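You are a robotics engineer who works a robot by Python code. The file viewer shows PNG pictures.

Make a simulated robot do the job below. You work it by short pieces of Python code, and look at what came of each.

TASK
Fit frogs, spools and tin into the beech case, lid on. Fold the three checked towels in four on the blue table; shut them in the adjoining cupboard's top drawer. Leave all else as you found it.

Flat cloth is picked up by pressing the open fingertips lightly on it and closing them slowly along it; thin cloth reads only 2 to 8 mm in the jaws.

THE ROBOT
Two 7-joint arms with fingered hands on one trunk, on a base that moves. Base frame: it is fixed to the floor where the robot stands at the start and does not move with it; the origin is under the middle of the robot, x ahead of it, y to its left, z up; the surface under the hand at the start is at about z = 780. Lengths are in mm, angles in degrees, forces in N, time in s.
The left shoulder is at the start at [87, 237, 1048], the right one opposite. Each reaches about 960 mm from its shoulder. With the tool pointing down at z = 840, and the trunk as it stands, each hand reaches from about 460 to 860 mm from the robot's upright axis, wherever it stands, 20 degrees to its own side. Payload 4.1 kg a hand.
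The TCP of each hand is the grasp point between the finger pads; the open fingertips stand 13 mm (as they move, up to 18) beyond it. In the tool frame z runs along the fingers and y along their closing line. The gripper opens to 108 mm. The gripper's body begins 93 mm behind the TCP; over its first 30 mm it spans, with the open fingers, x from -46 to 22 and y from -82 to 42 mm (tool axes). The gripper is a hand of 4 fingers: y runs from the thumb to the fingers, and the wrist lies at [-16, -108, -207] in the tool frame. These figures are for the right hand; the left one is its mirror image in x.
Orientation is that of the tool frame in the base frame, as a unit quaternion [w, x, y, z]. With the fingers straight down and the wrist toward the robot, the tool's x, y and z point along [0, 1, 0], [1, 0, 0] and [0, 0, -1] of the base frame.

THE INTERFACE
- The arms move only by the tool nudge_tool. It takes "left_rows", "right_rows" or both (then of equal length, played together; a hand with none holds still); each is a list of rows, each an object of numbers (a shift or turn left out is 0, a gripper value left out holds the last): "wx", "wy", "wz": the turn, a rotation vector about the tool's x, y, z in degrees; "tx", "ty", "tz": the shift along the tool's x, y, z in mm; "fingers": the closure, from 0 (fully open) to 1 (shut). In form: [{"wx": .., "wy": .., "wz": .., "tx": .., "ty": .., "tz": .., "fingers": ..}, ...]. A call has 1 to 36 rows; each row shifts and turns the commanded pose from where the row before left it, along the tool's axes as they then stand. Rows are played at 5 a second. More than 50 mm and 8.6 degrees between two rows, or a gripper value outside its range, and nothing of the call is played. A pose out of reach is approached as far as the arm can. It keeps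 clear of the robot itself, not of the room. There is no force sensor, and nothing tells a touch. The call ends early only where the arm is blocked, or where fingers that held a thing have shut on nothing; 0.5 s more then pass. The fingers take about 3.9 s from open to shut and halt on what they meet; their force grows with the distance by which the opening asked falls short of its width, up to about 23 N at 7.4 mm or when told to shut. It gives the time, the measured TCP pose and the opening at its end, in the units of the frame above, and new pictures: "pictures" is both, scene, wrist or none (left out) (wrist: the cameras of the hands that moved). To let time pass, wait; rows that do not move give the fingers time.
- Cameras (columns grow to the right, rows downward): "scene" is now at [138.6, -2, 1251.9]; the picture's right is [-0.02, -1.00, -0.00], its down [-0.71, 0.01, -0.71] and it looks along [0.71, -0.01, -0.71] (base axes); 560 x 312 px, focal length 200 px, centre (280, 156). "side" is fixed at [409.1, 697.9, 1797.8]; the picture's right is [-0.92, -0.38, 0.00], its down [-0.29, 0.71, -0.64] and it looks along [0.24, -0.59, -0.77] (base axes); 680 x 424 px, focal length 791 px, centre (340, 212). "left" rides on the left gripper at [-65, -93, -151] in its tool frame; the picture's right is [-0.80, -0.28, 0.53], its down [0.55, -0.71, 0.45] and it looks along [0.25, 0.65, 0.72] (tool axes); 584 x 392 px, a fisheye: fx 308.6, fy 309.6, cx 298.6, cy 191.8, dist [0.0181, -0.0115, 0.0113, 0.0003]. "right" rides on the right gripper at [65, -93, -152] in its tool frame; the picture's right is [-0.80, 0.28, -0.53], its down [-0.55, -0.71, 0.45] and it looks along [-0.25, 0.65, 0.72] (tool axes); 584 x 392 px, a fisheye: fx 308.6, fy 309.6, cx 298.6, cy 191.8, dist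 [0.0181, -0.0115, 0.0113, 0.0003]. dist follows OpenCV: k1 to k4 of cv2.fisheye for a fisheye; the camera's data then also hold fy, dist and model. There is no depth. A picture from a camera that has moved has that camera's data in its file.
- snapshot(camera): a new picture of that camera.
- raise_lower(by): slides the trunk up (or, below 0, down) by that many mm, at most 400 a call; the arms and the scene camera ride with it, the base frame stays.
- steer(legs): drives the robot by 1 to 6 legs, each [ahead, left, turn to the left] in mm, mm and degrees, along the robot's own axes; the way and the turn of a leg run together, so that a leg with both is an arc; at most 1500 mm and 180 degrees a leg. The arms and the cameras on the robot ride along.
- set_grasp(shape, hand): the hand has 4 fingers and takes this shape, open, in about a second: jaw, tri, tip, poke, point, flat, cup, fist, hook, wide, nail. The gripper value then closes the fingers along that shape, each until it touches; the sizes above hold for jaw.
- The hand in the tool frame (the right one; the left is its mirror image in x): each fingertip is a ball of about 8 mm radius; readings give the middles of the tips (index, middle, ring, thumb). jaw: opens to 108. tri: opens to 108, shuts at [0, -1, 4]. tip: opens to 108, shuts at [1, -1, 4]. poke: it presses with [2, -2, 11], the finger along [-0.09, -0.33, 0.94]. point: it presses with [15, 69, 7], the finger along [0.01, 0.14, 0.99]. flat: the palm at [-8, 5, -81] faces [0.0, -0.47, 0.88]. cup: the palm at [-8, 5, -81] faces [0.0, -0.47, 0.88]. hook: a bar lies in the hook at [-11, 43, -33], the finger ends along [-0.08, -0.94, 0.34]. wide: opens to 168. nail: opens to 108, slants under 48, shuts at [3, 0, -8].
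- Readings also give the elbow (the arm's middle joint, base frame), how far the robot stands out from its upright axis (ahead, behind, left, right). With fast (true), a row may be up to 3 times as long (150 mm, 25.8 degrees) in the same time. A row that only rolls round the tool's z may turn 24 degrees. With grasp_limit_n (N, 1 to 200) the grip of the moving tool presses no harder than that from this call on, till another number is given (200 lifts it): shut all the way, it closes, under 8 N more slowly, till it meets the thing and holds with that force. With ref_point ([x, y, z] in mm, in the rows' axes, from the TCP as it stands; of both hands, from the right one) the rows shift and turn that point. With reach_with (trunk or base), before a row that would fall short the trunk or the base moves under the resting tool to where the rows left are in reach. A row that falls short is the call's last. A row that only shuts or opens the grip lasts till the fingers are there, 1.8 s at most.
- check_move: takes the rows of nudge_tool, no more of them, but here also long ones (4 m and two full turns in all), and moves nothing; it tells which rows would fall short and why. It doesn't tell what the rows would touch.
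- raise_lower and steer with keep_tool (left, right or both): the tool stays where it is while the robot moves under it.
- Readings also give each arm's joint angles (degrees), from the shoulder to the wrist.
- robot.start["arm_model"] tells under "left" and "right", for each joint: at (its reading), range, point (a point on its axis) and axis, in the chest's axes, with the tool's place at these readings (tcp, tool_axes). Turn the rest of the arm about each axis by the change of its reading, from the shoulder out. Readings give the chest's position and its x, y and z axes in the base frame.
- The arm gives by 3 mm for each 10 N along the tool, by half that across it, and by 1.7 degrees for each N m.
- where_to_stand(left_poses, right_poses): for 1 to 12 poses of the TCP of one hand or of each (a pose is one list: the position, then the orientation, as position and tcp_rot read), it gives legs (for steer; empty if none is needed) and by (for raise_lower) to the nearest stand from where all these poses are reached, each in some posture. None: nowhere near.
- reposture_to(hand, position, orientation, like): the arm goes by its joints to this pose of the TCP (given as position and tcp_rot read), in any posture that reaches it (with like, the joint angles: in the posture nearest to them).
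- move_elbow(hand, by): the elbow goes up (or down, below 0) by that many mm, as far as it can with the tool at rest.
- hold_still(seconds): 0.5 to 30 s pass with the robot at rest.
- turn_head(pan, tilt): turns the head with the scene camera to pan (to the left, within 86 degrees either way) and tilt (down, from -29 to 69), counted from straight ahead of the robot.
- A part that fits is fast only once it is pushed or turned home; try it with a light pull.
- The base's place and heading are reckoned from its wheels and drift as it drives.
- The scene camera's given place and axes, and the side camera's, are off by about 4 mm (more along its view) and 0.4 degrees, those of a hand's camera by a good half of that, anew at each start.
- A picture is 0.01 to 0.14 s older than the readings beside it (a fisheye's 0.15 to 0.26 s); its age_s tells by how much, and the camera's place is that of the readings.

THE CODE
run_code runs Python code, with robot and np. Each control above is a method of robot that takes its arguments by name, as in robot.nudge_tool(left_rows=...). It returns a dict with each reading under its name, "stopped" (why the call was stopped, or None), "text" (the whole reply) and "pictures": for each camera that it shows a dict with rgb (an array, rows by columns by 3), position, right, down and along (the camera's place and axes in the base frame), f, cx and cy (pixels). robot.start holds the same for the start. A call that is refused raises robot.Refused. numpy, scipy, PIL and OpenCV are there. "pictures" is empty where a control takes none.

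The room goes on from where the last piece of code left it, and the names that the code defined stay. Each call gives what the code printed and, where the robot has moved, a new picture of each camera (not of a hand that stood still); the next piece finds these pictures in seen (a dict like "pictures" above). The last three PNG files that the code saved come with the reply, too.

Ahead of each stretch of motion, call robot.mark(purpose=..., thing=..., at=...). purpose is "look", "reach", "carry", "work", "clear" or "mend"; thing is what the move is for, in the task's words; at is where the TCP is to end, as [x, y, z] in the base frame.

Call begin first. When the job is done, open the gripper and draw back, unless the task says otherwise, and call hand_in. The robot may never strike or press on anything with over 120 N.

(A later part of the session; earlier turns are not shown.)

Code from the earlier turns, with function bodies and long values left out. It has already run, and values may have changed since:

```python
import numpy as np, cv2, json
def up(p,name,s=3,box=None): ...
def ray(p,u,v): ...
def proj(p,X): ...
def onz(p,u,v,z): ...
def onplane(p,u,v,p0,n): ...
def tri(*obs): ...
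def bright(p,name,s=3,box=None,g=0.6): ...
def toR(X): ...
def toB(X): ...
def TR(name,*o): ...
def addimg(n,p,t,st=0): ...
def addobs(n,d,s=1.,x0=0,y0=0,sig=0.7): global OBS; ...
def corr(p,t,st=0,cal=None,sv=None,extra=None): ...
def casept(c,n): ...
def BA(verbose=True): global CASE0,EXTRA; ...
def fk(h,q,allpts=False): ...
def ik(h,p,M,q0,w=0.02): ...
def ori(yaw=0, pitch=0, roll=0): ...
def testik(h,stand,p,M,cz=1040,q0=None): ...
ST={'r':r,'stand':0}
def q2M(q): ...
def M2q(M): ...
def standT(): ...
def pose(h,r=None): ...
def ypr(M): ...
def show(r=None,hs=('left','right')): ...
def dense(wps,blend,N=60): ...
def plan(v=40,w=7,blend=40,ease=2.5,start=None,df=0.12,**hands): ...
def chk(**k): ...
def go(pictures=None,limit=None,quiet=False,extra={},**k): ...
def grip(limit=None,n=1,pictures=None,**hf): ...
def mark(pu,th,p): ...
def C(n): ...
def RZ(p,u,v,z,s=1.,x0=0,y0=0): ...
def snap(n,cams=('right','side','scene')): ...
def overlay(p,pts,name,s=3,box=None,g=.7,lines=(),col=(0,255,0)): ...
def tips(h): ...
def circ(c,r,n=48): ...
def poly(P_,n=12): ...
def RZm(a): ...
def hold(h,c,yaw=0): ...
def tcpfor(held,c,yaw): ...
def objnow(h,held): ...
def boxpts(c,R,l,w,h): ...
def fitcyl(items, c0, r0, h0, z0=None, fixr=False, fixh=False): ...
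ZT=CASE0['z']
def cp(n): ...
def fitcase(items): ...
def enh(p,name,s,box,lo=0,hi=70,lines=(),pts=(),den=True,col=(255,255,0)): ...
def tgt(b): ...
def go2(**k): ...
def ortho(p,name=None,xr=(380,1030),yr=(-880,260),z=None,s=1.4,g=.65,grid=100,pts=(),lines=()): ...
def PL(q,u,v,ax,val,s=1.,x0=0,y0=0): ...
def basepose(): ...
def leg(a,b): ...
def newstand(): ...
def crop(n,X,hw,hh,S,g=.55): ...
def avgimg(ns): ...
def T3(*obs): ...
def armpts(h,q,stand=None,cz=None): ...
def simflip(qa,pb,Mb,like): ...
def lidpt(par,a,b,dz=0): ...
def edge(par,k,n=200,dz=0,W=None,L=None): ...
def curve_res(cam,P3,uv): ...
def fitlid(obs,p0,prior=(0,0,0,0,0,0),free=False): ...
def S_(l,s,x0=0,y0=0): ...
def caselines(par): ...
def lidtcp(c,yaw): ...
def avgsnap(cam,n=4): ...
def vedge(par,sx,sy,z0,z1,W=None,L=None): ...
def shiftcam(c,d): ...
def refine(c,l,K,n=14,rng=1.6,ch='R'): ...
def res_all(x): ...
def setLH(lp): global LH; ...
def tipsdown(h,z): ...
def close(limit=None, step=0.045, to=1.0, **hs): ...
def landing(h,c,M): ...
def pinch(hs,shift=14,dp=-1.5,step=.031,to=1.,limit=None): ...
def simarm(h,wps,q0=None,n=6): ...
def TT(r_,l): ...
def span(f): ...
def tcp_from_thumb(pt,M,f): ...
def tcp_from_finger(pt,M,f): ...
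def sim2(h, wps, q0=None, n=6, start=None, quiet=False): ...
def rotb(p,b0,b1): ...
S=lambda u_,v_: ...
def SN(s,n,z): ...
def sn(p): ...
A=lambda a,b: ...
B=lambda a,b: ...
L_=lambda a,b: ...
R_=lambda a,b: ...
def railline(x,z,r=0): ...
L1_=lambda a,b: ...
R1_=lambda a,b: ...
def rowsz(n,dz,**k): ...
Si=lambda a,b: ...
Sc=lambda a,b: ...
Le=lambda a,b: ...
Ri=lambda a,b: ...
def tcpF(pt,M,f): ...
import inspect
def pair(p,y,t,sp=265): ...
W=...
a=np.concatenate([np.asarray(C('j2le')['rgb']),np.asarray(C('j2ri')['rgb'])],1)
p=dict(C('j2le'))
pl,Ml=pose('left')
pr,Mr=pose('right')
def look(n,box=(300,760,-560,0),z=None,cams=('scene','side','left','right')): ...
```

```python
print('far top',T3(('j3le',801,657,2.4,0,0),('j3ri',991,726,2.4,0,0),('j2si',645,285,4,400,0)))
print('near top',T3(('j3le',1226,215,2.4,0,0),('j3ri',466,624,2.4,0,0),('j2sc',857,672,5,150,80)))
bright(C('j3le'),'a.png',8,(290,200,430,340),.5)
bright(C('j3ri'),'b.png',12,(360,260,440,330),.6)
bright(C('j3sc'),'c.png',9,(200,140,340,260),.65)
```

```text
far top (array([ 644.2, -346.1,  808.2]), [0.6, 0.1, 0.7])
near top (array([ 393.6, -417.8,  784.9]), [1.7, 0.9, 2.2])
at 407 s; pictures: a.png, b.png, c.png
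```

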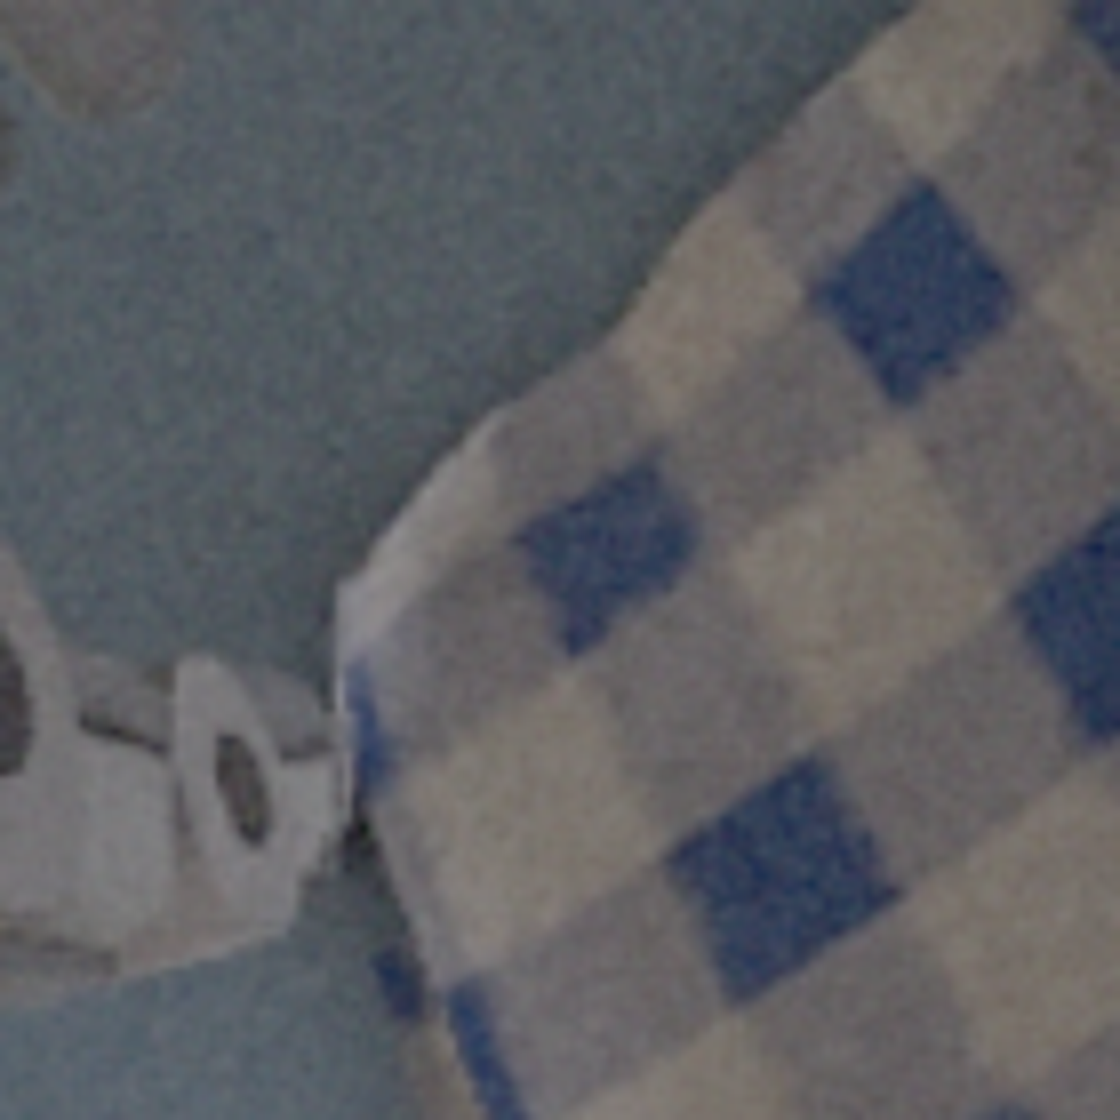

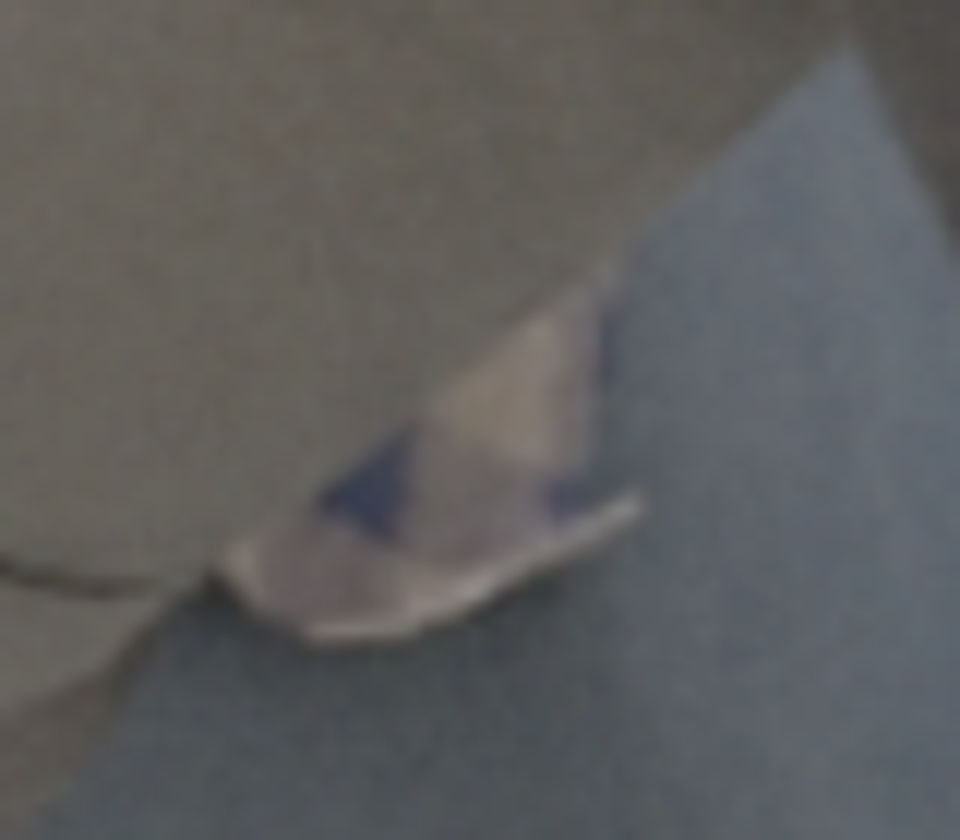

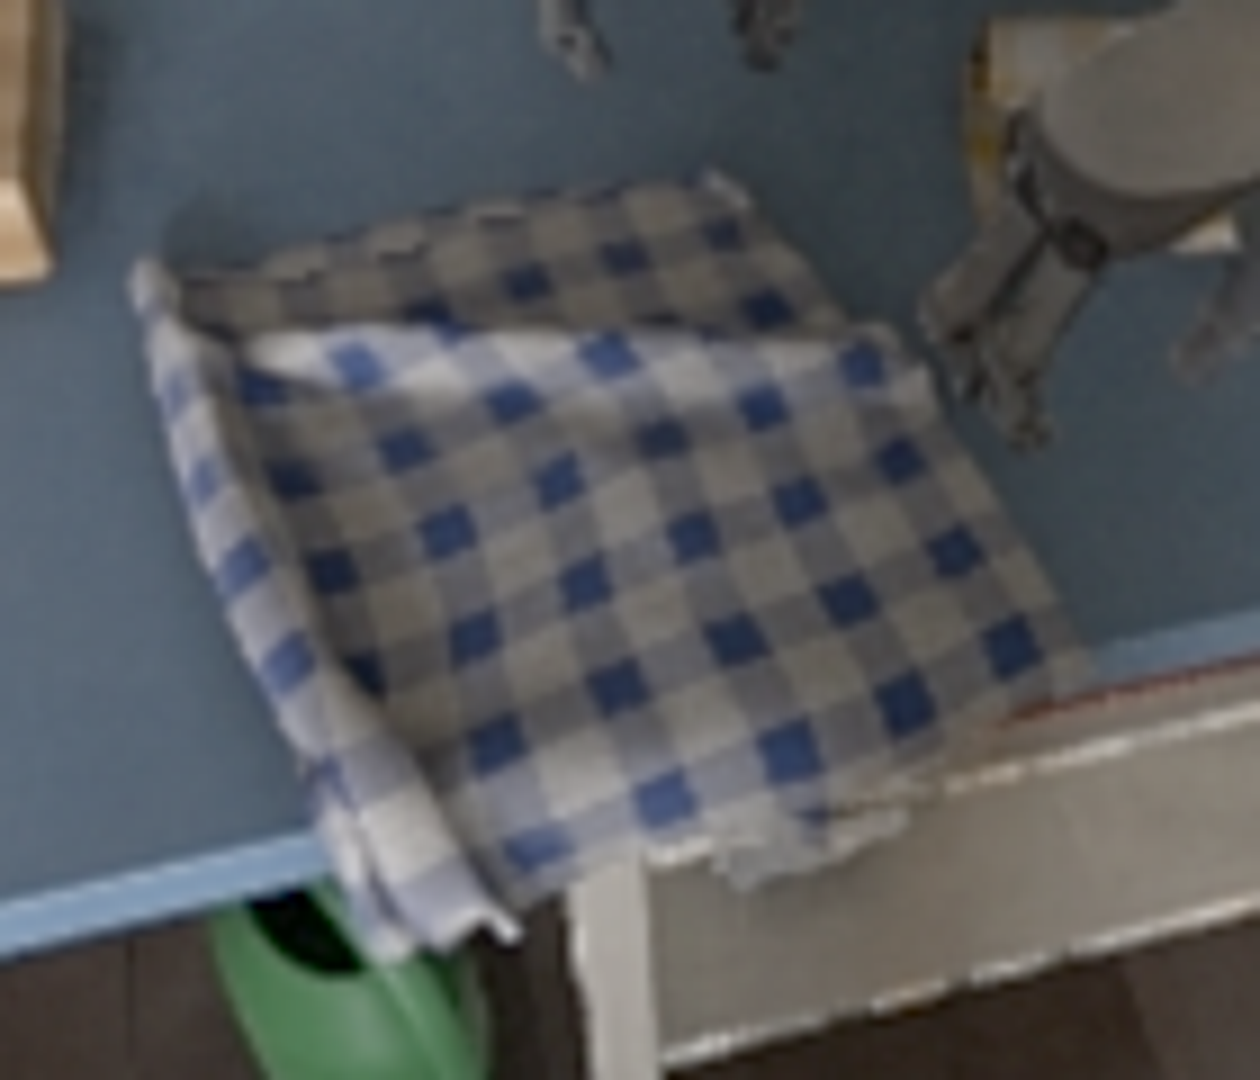

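```python
L=C('j3le')
print('bottom far',RZ(L,378,965,ZT+3,8,290,200),RZ(L,395,1110,ZT+3,8,290,200))
for uv in [(505,405),(615,330),(720,190),(860,60)]: print('hem',RZ(L,*uv,ZT+3,8,290,200),RZ(L,*uv,ZT+10,8,290,200))
for uv in [(905,290),(610,555),(780,880)]: print('sq',RZ(L,*uv,ZT+4,8,290,200))
Rr=C('j3ri')
for uv in [(466,624),(545,665),(630,697)]: print('nhem',RZ(Rr,*uv,ZT+3,2.4))
print('edge',RZ(Rr,440,705,ZT,2.4),RZ(Rr,360,880,ZT,2.4))
print('bottom near',T3(('j3si',1085,700,4,400,0),('j3sc',745,880,9,200,140)))
ortho(L,'a.png',(360,720),(-480,-200),ZT+4,3,.5,20)
```

```text
bottom far [ 665.6 -314.   785.6] [ 669.6 -297.6  785.6]
hem [ 626.  -368.5  785.6] [ 624.3 -364.6  792.6]
hem [ 610.2 -369.4  785.6] [ 608.9 -365.4  792.6]
hem [ 591.3 -377.9  785.6] [ 590.6 -373.7  792.6]
hem [ 569.2 -382.4  785.6] [ 569.1 -378.1  792.6]
sq [ 578.4 -353.1  786.6]
sq [ 621.9 -344.1  786.6]
sq [ 619.7 -300.8  786.6]
nhem [ 393.1 -418.9  785.6]
nhem [ 426.1 -416.7  785.6]
nhem [ 461.9 -410.8  785.6]
edge [ 398.7 -449.6  782.6] [ 400.4 -516.9  782.6]
bottom near (array([ 363. , -283.5,  767.1]), [4.7, 4.7])
at 407 s; pictures: a.png
```

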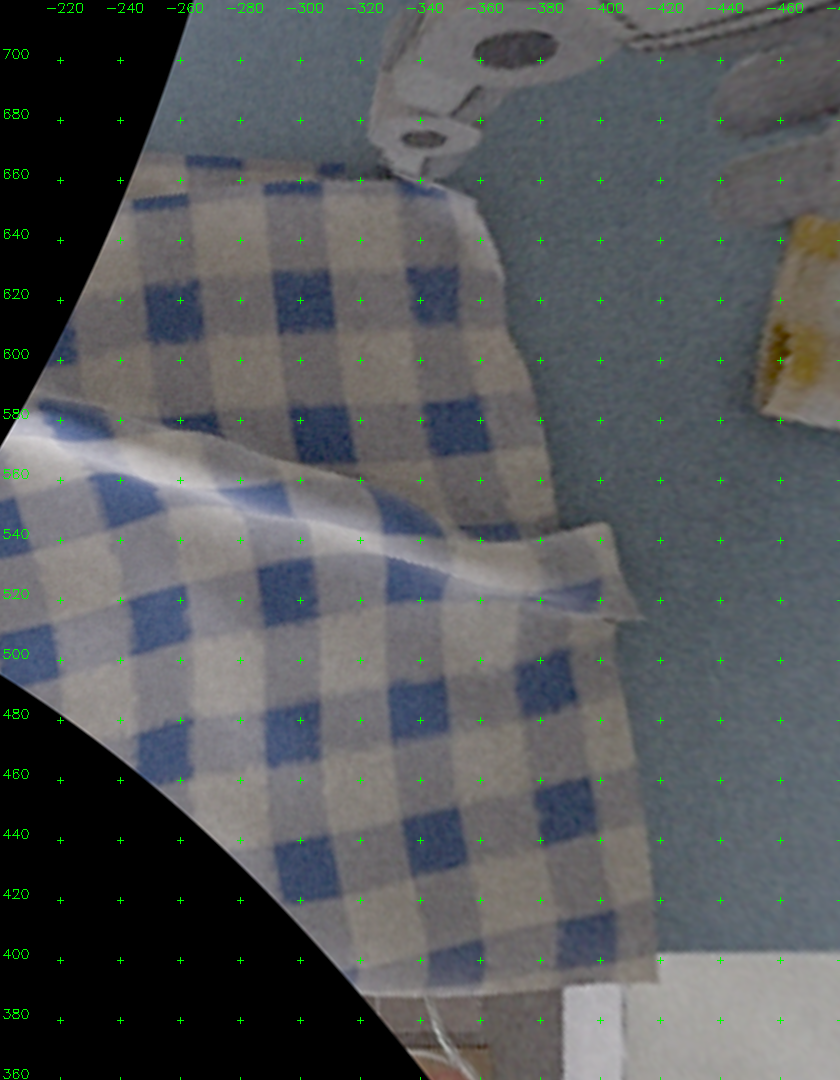

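```python
ML=ori(-88,1.6,0); MR=ori(92,1.6,0)
pL=np.array([631,-356,791.]); pR=np.array([429,-395,791.])
def tips(h,p,M,f):
    s=span(f)/2; sg=1 if h=='right' else -1
    T=np.array([[9*sg,s,4],[-10*sg,s,4],[-28*sg,s,0],[(1-8*(1-f))*sg,-s,2.5]])
    return (np.array(p)+T@M.T).round(1)
print(tips('left',pL,ML,.6),tips('right',pR,MR,.54))
simarm('right',[(pR,MR)])
mark('reach','blue checked towel',pL)
go2(left=[(pL+[0,0,35],ML,.6),(pL,ML,.6)],right=[(pR+[0,0,35],MR,.54),(pR,MR,.54)],v=[30,12],blend=15)
print(ST['r']['left_fingertips'],ST['r']['right_fingertips'])
look('j4',cams=('left','right'))
bright(C('j4le'),'b.png',4,(230,130,480,340),.5)
bright(C('j4ri'),'c.png',4,(170,130,420,340),.55)
```

```text
[[ 623.  -386.1  787.8]
 [ 642.  -385.4  787.8]
 [ 660.  -384.7  791.8]
 [ 632.2 -326.3  787.7]] [[ 418.9 -362.4  787.9]
 [ 437.8 -361.7  787.9]
 [ 455.8 -361.2  791.9]
 [ 432.8 -427.7  787.6]]
right [ 429. -395.  791.] q [ 55.  70. -74. 126.  96. -43. -39.] e 0.0 el [ 240. -755. 1111.] wr [ 449. -508.  995.]
left [ 631.  -355.7  793.9] ypr [-87.9   1.3   0.3] w 43.2 q [ 81.4  21.5 -87.6  75.5 100.9 -36.5 -22.4] elb [ 461.8   32.  1112. ]
right [ 428.8 -394.1  793.7] ypr [91.8  1.6 -0.1] w 48.3 q [ 56.3  70.9 -75.  127.6  95.7 -41.9 -38.1] elb [ 238.2 -755.3 1117. ]
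t 408.9 stopped None chest [ -21.6 -184.8 1148.1]
[[-8.5, 29.4, 3.9], [10.0, 29.5, 4.3], [28.3, 30.3, -0.2], [1.8, -29.9, 2.6]] [[9.6, 32.5, 4.2], [-9.2, 32.9, 4.0], [-27.6, -7.2, -59.3], [-3.4, -32.7, 2.6]]
at 409 s; pictures: scene, right, left, side, b.png, c.png
```

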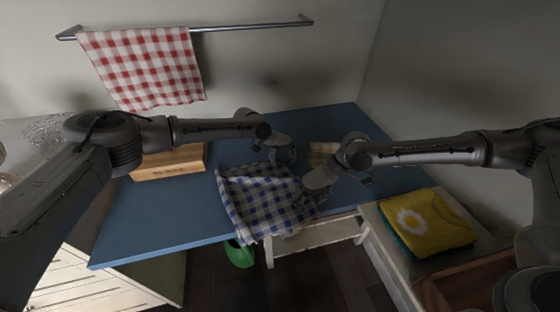

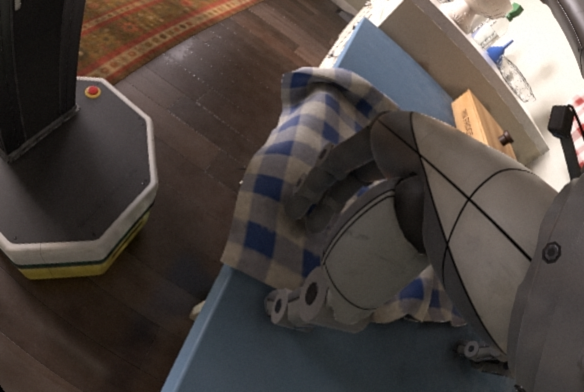

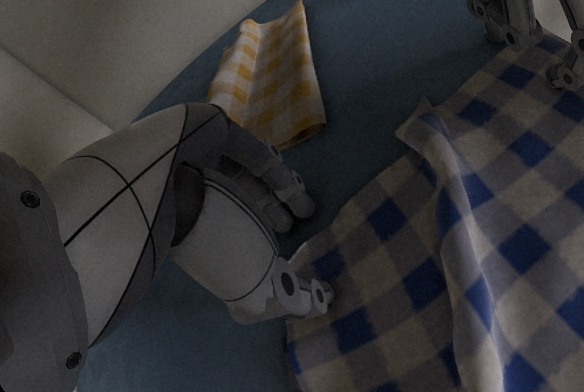

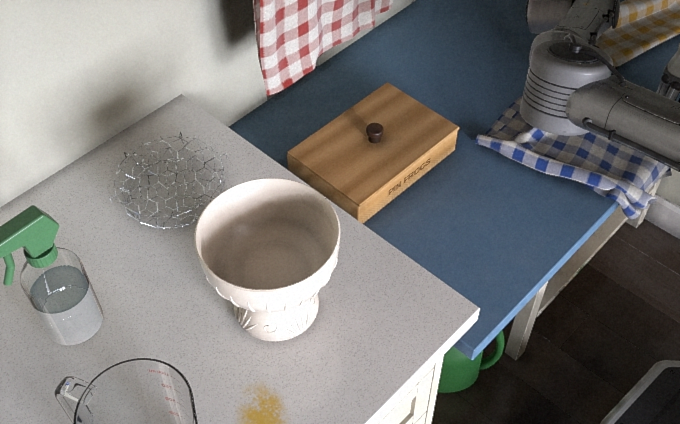

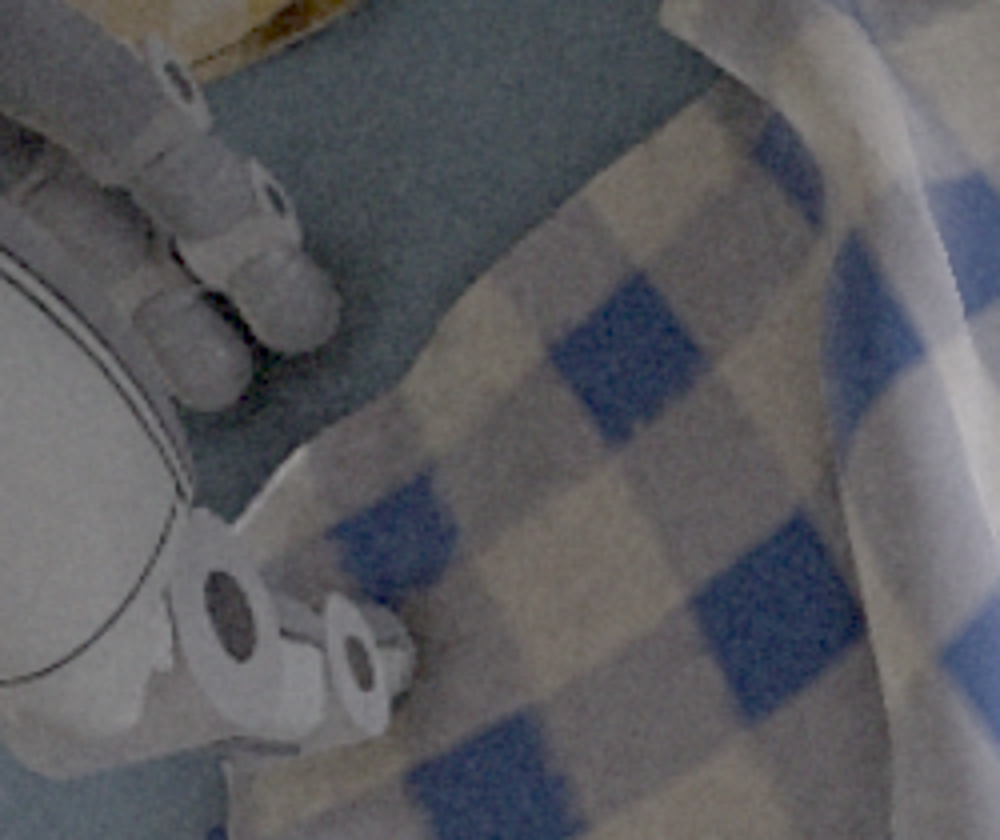

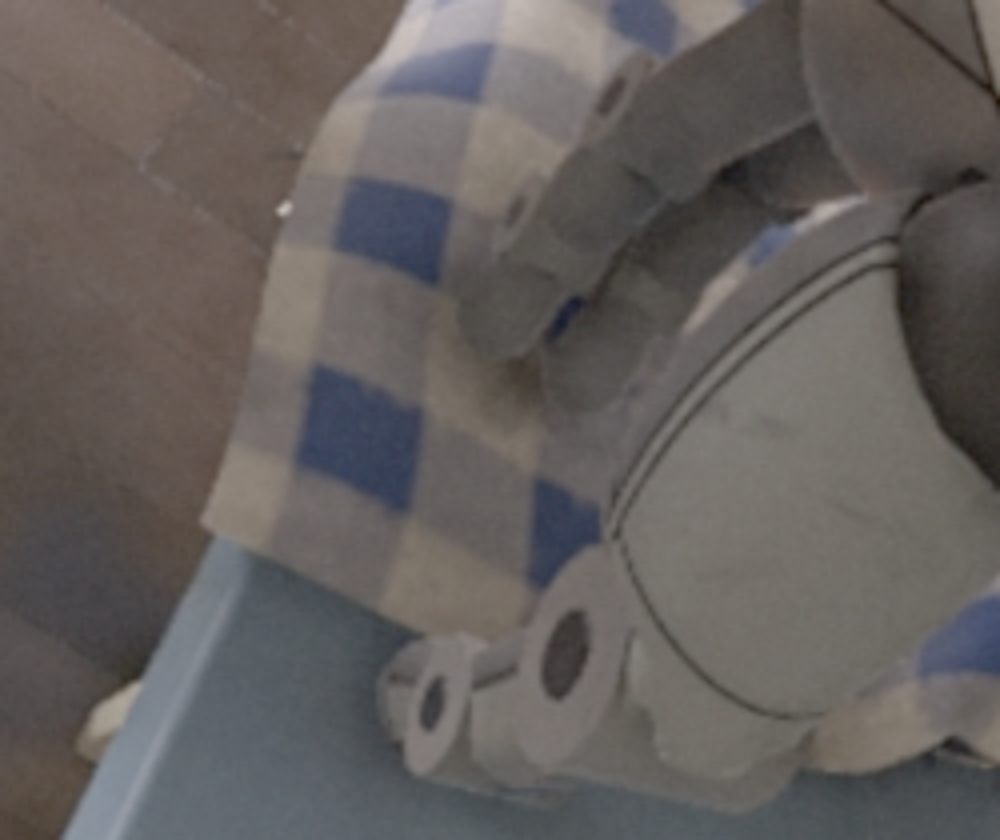

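```python
mark('work','blue checked towel',pL)
pinch(['left','right'],shift=2,dp=+1.7,step=.035,limit=200)
look('j5',cams=('left','right'))
bright(C('j5le'),'b.png',4,(230,130,480,340),.5)
bright(C('j5ri'),'c.png',4,(170,130,420,340),.55)
```

```text
left w 8.6 [[-7.4, 9.7, 3.5], [10.0, 9.5, 2.8], [27.7, 7.2, -0.5], [-1.7, -2.0, -1.2]] [ 630.2 -354.9  791.7] [-88.    3.2   0.1] None 412.2
right w 9.3 [[7.5, 12.1, 3.4], [-9.3, 11.1, 2.5], [-28.6, -4.6, -70.9], [2.1, -3.2, -0.1]] [ 428.6 -395.5  791.8] [91.7  3.7  0.1] None 412.2
at 412 s; pictures: scene, right, left, side, b.png, c.png
```

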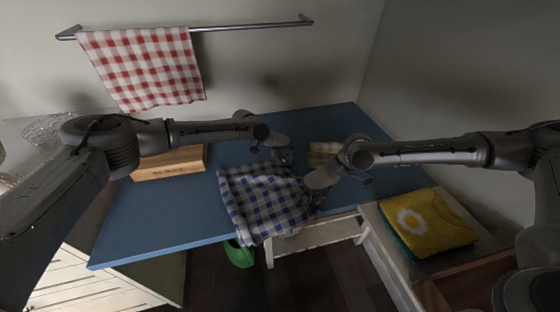

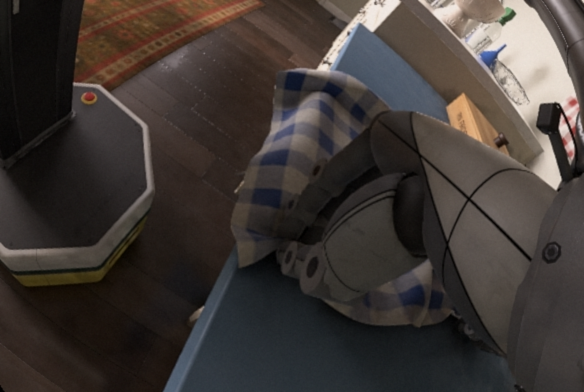

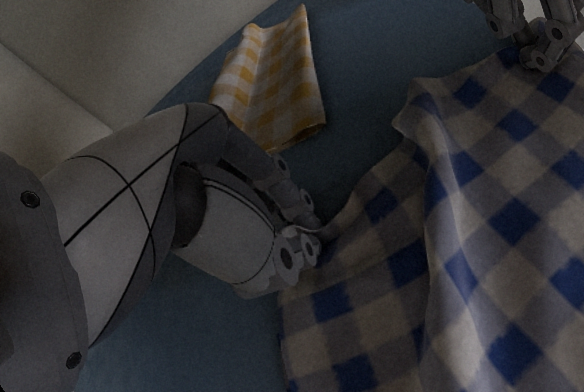

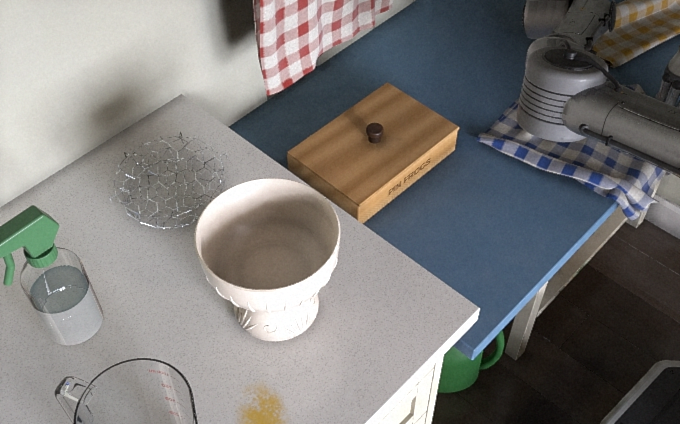

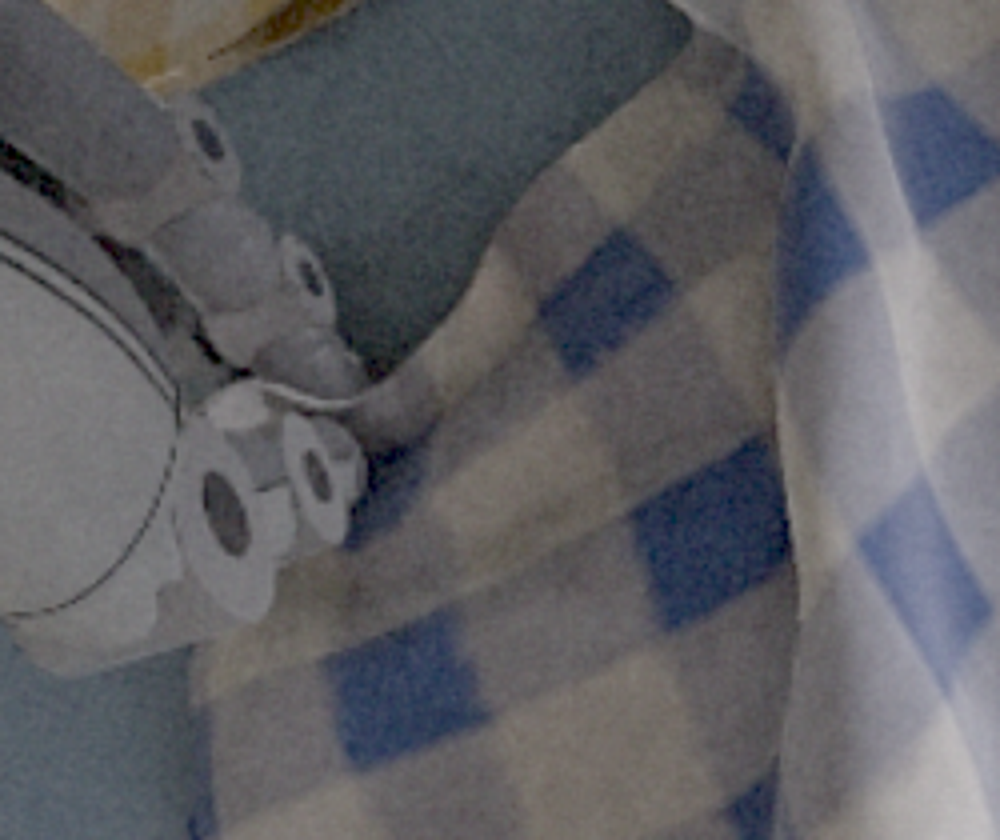

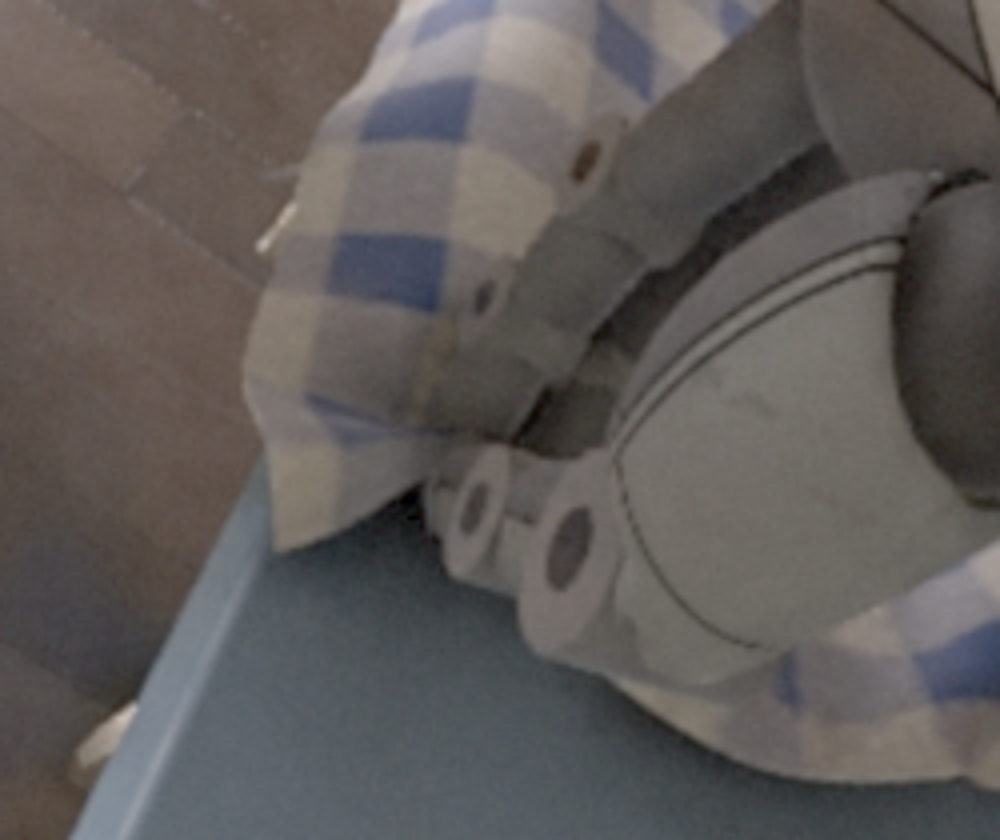

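```python
def pr2(x,y,z,tl,tr,sp=255,dz=0):
    return (np.array([x+sp,y,z+dz],float),ori(-90,tl,0)),(np.array([x,y,z],float),ori(90,tr,0))
W=[pr2(415,-360,880,3,0,sp=235),pr2(410,-290,1020,10,0),pr2(408,-300,1180,20,5),pr2(408,-375,1275,25,12),pr2(408,-300,1225,20,8),pr2(408,-90,1020,0,-5),pr2(408,-200,950,-10,5),pr2(408,-340,808,-20,20)]
simarm('left',[w[0] for w in W]);simarm('right',[w[1] for w in W])
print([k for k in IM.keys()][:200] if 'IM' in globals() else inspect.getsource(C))
```

```text
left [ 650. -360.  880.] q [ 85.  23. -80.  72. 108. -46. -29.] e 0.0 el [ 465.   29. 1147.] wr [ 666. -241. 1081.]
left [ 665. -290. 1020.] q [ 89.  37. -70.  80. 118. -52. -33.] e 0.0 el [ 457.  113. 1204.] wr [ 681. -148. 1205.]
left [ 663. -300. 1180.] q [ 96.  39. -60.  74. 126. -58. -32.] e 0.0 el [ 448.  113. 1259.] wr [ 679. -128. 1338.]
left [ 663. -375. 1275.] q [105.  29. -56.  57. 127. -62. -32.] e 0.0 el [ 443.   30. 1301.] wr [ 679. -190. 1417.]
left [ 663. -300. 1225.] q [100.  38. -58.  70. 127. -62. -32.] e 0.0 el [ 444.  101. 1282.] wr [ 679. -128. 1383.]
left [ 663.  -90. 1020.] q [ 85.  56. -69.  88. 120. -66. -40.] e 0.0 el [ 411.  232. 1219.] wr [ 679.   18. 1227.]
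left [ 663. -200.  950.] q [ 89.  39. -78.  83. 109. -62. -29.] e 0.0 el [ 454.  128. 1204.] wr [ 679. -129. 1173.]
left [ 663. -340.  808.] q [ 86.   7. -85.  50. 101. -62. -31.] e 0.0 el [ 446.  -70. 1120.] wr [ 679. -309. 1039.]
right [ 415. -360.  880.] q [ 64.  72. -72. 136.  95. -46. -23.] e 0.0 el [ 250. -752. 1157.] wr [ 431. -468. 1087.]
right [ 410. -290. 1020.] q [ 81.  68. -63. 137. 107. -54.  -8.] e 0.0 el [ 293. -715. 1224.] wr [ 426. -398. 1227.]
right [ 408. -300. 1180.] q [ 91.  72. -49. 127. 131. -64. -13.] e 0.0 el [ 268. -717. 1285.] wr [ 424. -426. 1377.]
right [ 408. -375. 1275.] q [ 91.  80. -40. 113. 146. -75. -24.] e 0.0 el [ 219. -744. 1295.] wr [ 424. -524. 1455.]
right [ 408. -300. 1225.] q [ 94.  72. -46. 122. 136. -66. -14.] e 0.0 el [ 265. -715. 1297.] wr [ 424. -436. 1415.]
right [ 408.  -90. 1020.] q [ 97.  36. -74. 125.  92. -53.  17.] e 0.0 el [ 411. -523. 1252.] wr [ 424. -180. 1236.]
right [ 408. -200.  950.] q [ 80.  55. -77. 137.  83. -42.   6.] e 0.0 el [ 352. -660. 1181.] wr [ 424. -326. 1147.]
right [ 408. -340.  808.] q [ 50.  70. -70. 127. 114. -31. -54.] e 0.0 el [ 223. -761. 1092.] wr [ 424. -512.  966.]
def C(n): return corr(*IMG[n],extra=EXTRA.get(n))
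at 412 s; pictures: none, as the robot has not moved
```

```python
mark('work','blue checked towel',(408,-368,1280))
W=[((np.array([634,-352,830.]),ori(-88,3,0)),(np.array([426,-388,830.]),ori(92,3,0))),pr2(416,-345,930,6,2,sp=238),pr2(410,-330,1080,18,4,sp=250),pr2(408,-345,1200,28,8,sp=252),pr2(408,-368,1280,34,12,sp=252)]
go2(left=[w[0] for w in W],right=[w[1] for w in W],v=[15,28,32,32,25],blend=30)
look('j6')
bright(C('j6sc'),'a.png',2.4,None,.7)
a=np.concatenate([np.asarray(C('j6le')['rgb']),np.asarray(C('j6ri')['rgb'])],1)
bright({'rgb':a},'c.png',1.4,None,.6)
bright(C('j6si'),'b.png',4,(400,0,680,260),.7)
print(ST['r']['left_fingertips'],ST['r']['right_fingertips'])
```

```text
STOPPED stopped in row 21 (right hand): the arm was blocked; the commanded pose is now the measured one
left [ 661.6 -361.2 1255.4] ypr [-89.9  32.5  -0.5] w 1.0 q [ 97.4  34.  -51.9  69.6 126.3 -53.5 -31.1] elb [ 453.5   80.1 1261. ]
right [ 406.8 -353.7 1243.8] ypr [89.9 10.7  0.3] w 7.0 q [ 91.9  80.1 -43.1 119.1 144.2 -69.8 -21.7] elb [ 221.3 -741.4 1295. ]
t 417.5 stopped stopped in row 21 (right hand): the arm was blocked; the commanded pose is now the measured one chest [ -20.1 -184.9 1147. ]
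[[-6.1, 11.7, 5.5], [9.7, 7.7, 3.0], [27.0, 2.8, -0.4], [-2.0, -0.6, 1.4]] [[8.3, 12.0, 4.3], [-9.3, 11.1, 2.5], [-28.6, -4.6, -70.9], [2.1, -3.2, -0.1]]
at 418 s; pictures: scene, right, left, side, a.png, c.png, b.png
```

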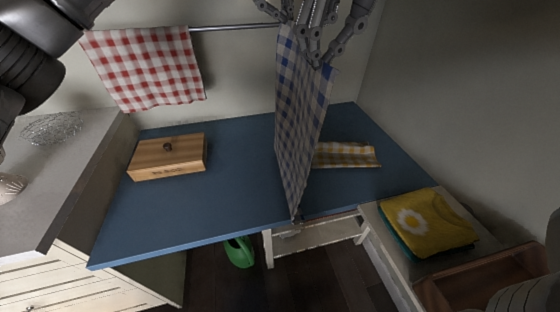

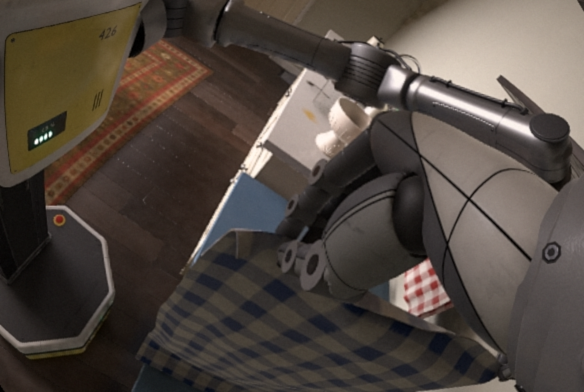

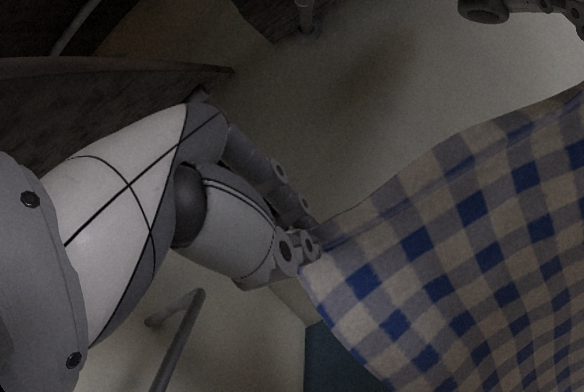

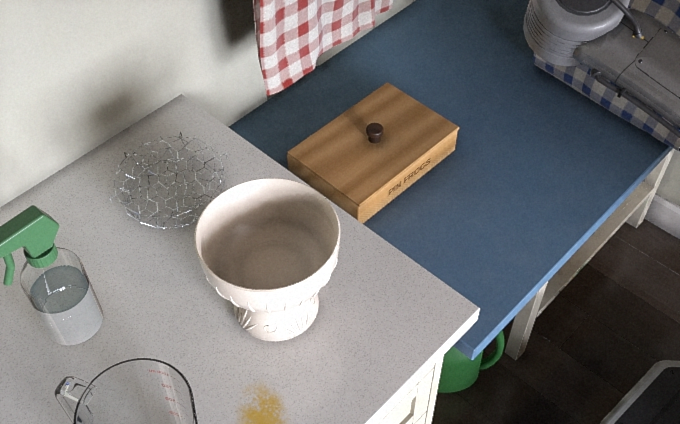

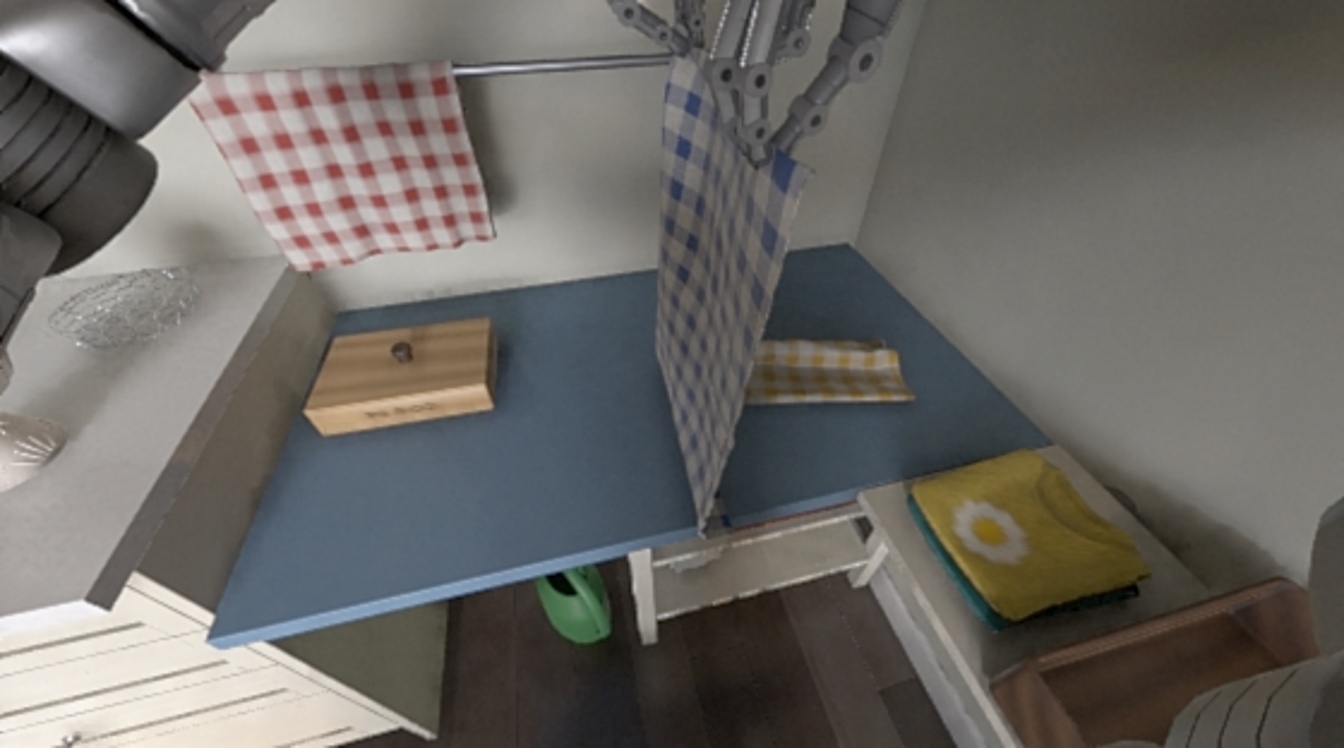

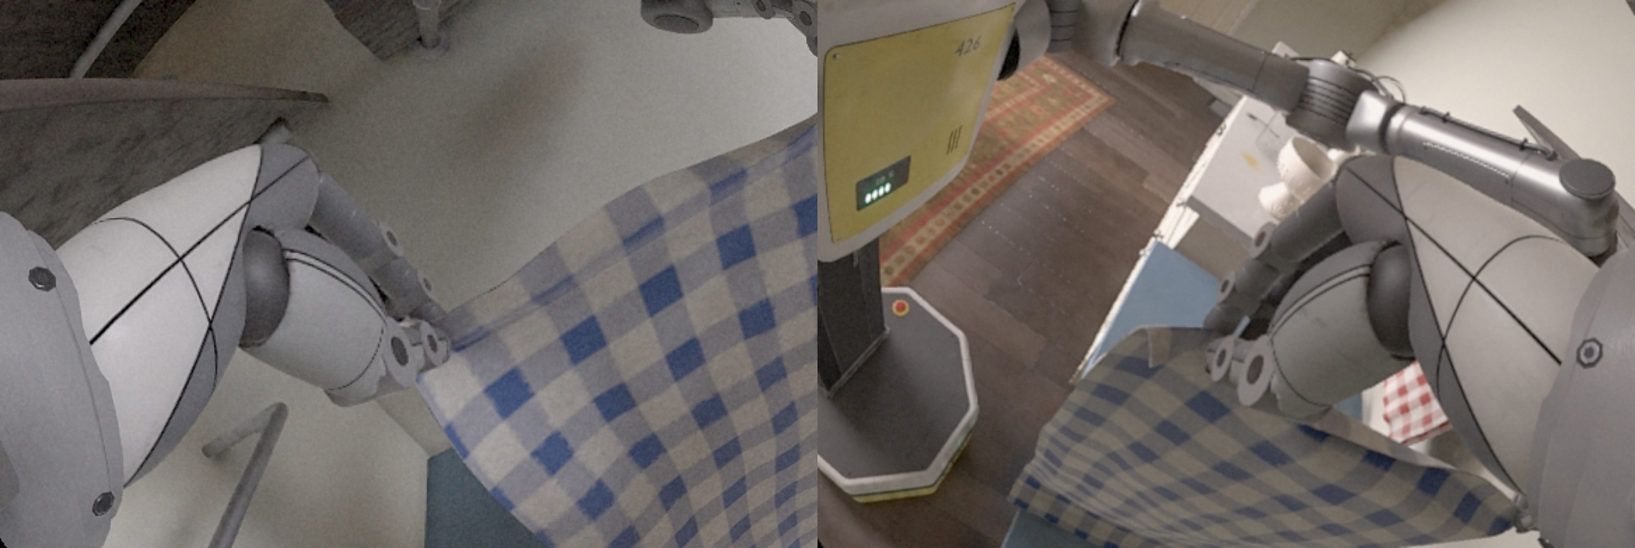

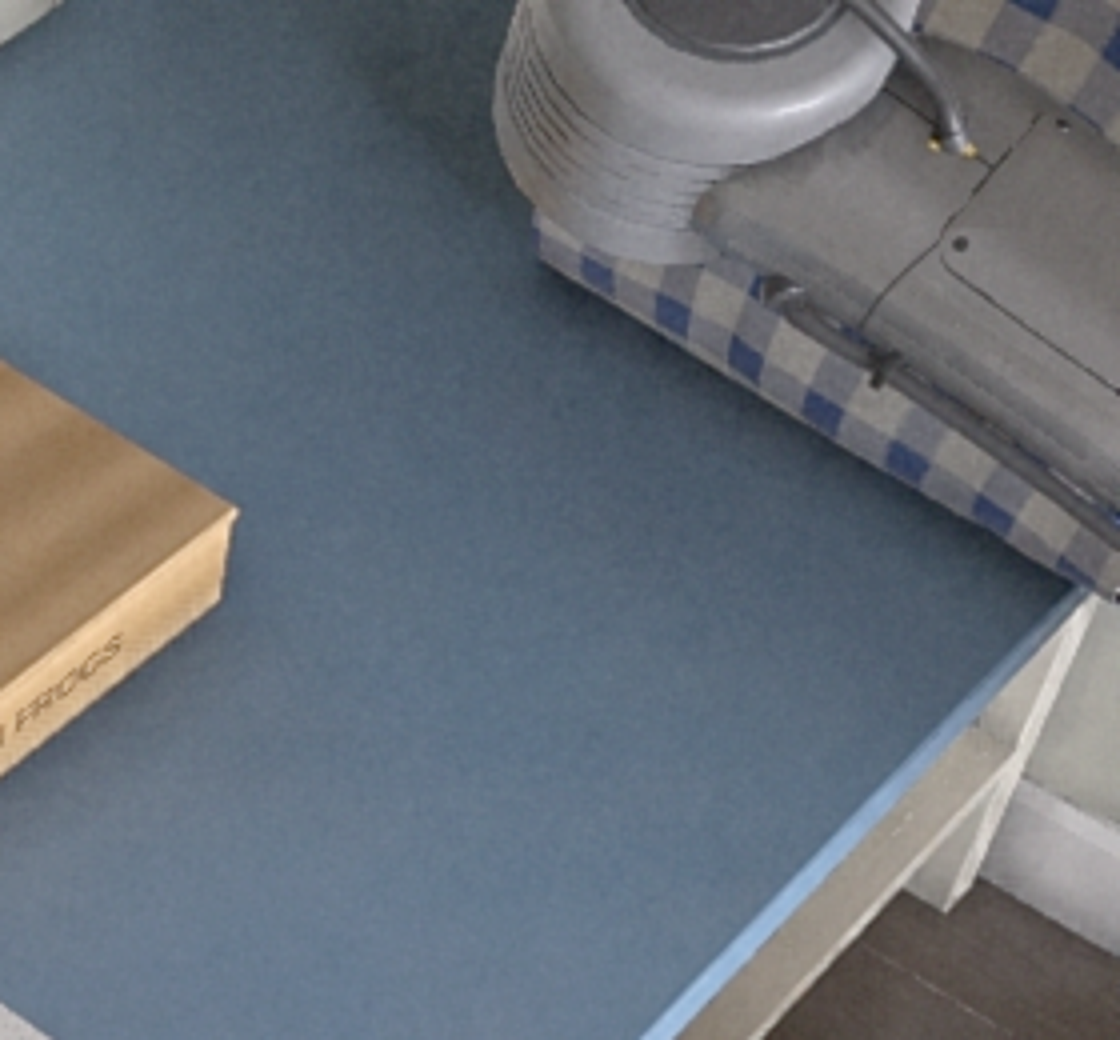

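```python
print(RZ(C('j6si'),540,262,ZT+10,4,400,0),RZ(C('j6si'),1075,585,ZT+10,4,400,0))
bright(C('j6sc'),'a.png',10,(260,130,330,235),.6)
bright(C('j6ri'),'b.png',6,(120,290,300,392),.6)
print(RZ(C('j6sc'),730,522,ZT+3,2.4),RZ(C('j6sc'),704,537,ZT,2.4),RZ(C('j6sc'),657,355,ZT+10,2.4))
```

```text
[ 698.4 -343.8  792.6] [ 399.1 -319.6  792.6]
[ 395.6 -360.4  785.6] [ 385.5 -322.4  782.6] [ 724.9 -338.7  792.6]
at 418 s; pictures: a.png, b.png
```

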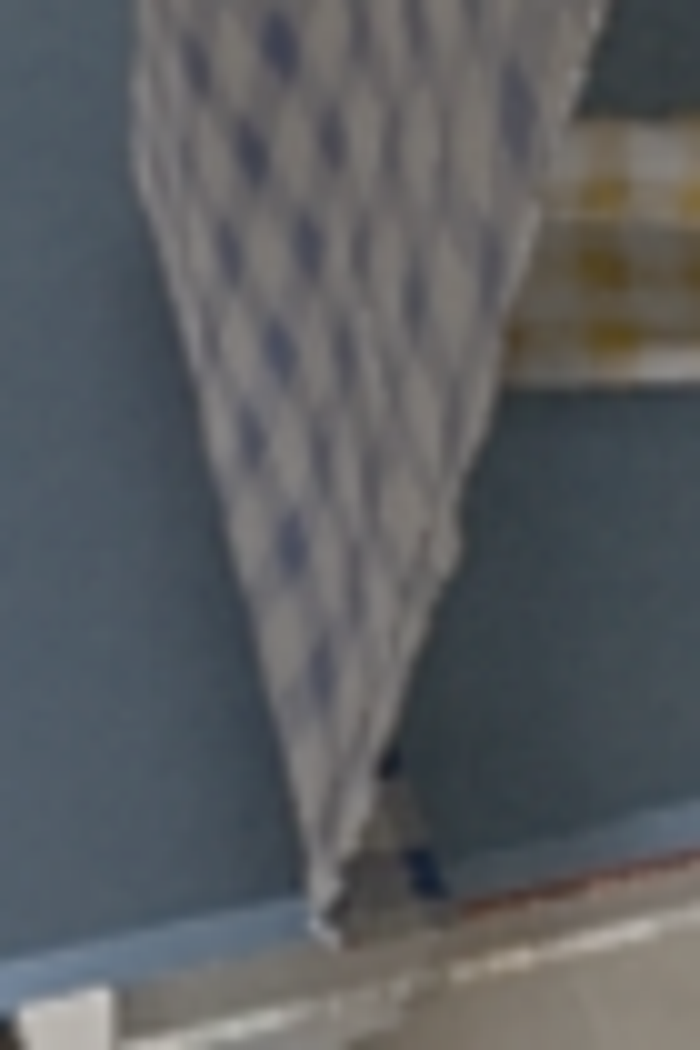

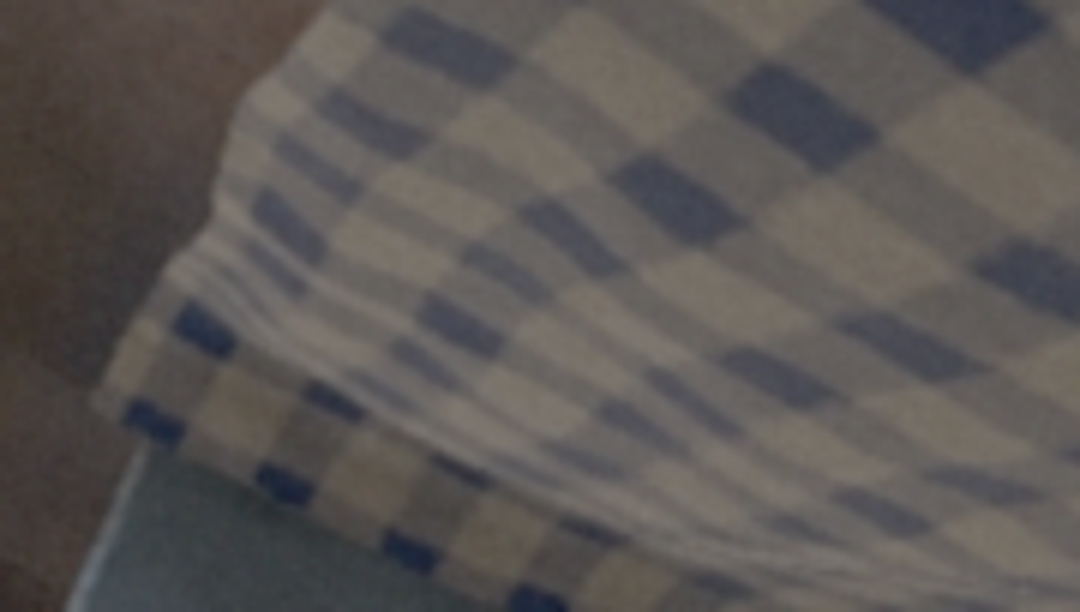

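```python
Rr=C('j6ri')
for uv in [(88,402),(145,445),(300,508),(430,577)]: print(RZ(Rr,*uv,ZT+3,6,120,290))
print('edge',RZ(Rr,140,460,ZT,6,120,290),RZ(Rr,75,600,ZT,6,120,290))
print(T3(('j6ri',88,402,6,120,290),('j6sc',448,925,10,260,130)))
```

```text
[ 377.6 -362.3  785.6]
[ 398.3 -365.7  785.6]
[ 448.7 -361.3  785.6]
[ 494.  -364.   785.6]
edge [ 399.1 -370.2  782.6] [ 398.4 -418.9  782.6]
(array([ 379.7, -359.6,  780.7]), [2.5, 2.5])
at 418 s; pictures: none, as the robot has not moved
```

```python
mark('work','blue checked towel',(396,-56,1011))
W=[pr2(398,-300,1247,30,10,sp=252,dz=5),pr2(394,-250,1243,27,8,sp=252,dz=5),pr2(395,-170,1140,16,4,sp=252,dz=5),pr2(396,-58,1010,2,0,sp=252,dz=4)]
go2(left=[w[0] for w in W],right=[w[1] for w in W],v=[20,20,26,24],blend=25)
look('j7')
bright(C('j7sc'),'a.png',5,(150,80,400,260),.7)
a=np.concatenate([np.asarray(C('j7le')['rgb']),np.asarray(C('j7ri')['rgb'])],1)
bright({'rgb':a},'c.png',1.4,None,.6)
bright(C('j7si'),'b.png',4,(400,0,680,260),.7)
```

```text
left [ 647.2  -57.3 1014.9] ypr [-90.1   1.9  -0. ] w 1.0 q [ 79.9  61.3 -62.7  94.2 119.2 -66.3 -39.8] elb [ 390.4  270.  1201. ]
right [ 395.7  -57.8 1009.7] ypr [90.1  0.1  0.1] w 7.0 q [ 98.9  34.7 -79.  126.8  84.1 -44.7  24.3] elb [ 414.2 -508.5 1257. ]
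t 424.0 stopped None chest [ -20.  -182.5 1146.5]
at 424 s; pictures: scene, right, left, side, a.png, c.png, b.png
```

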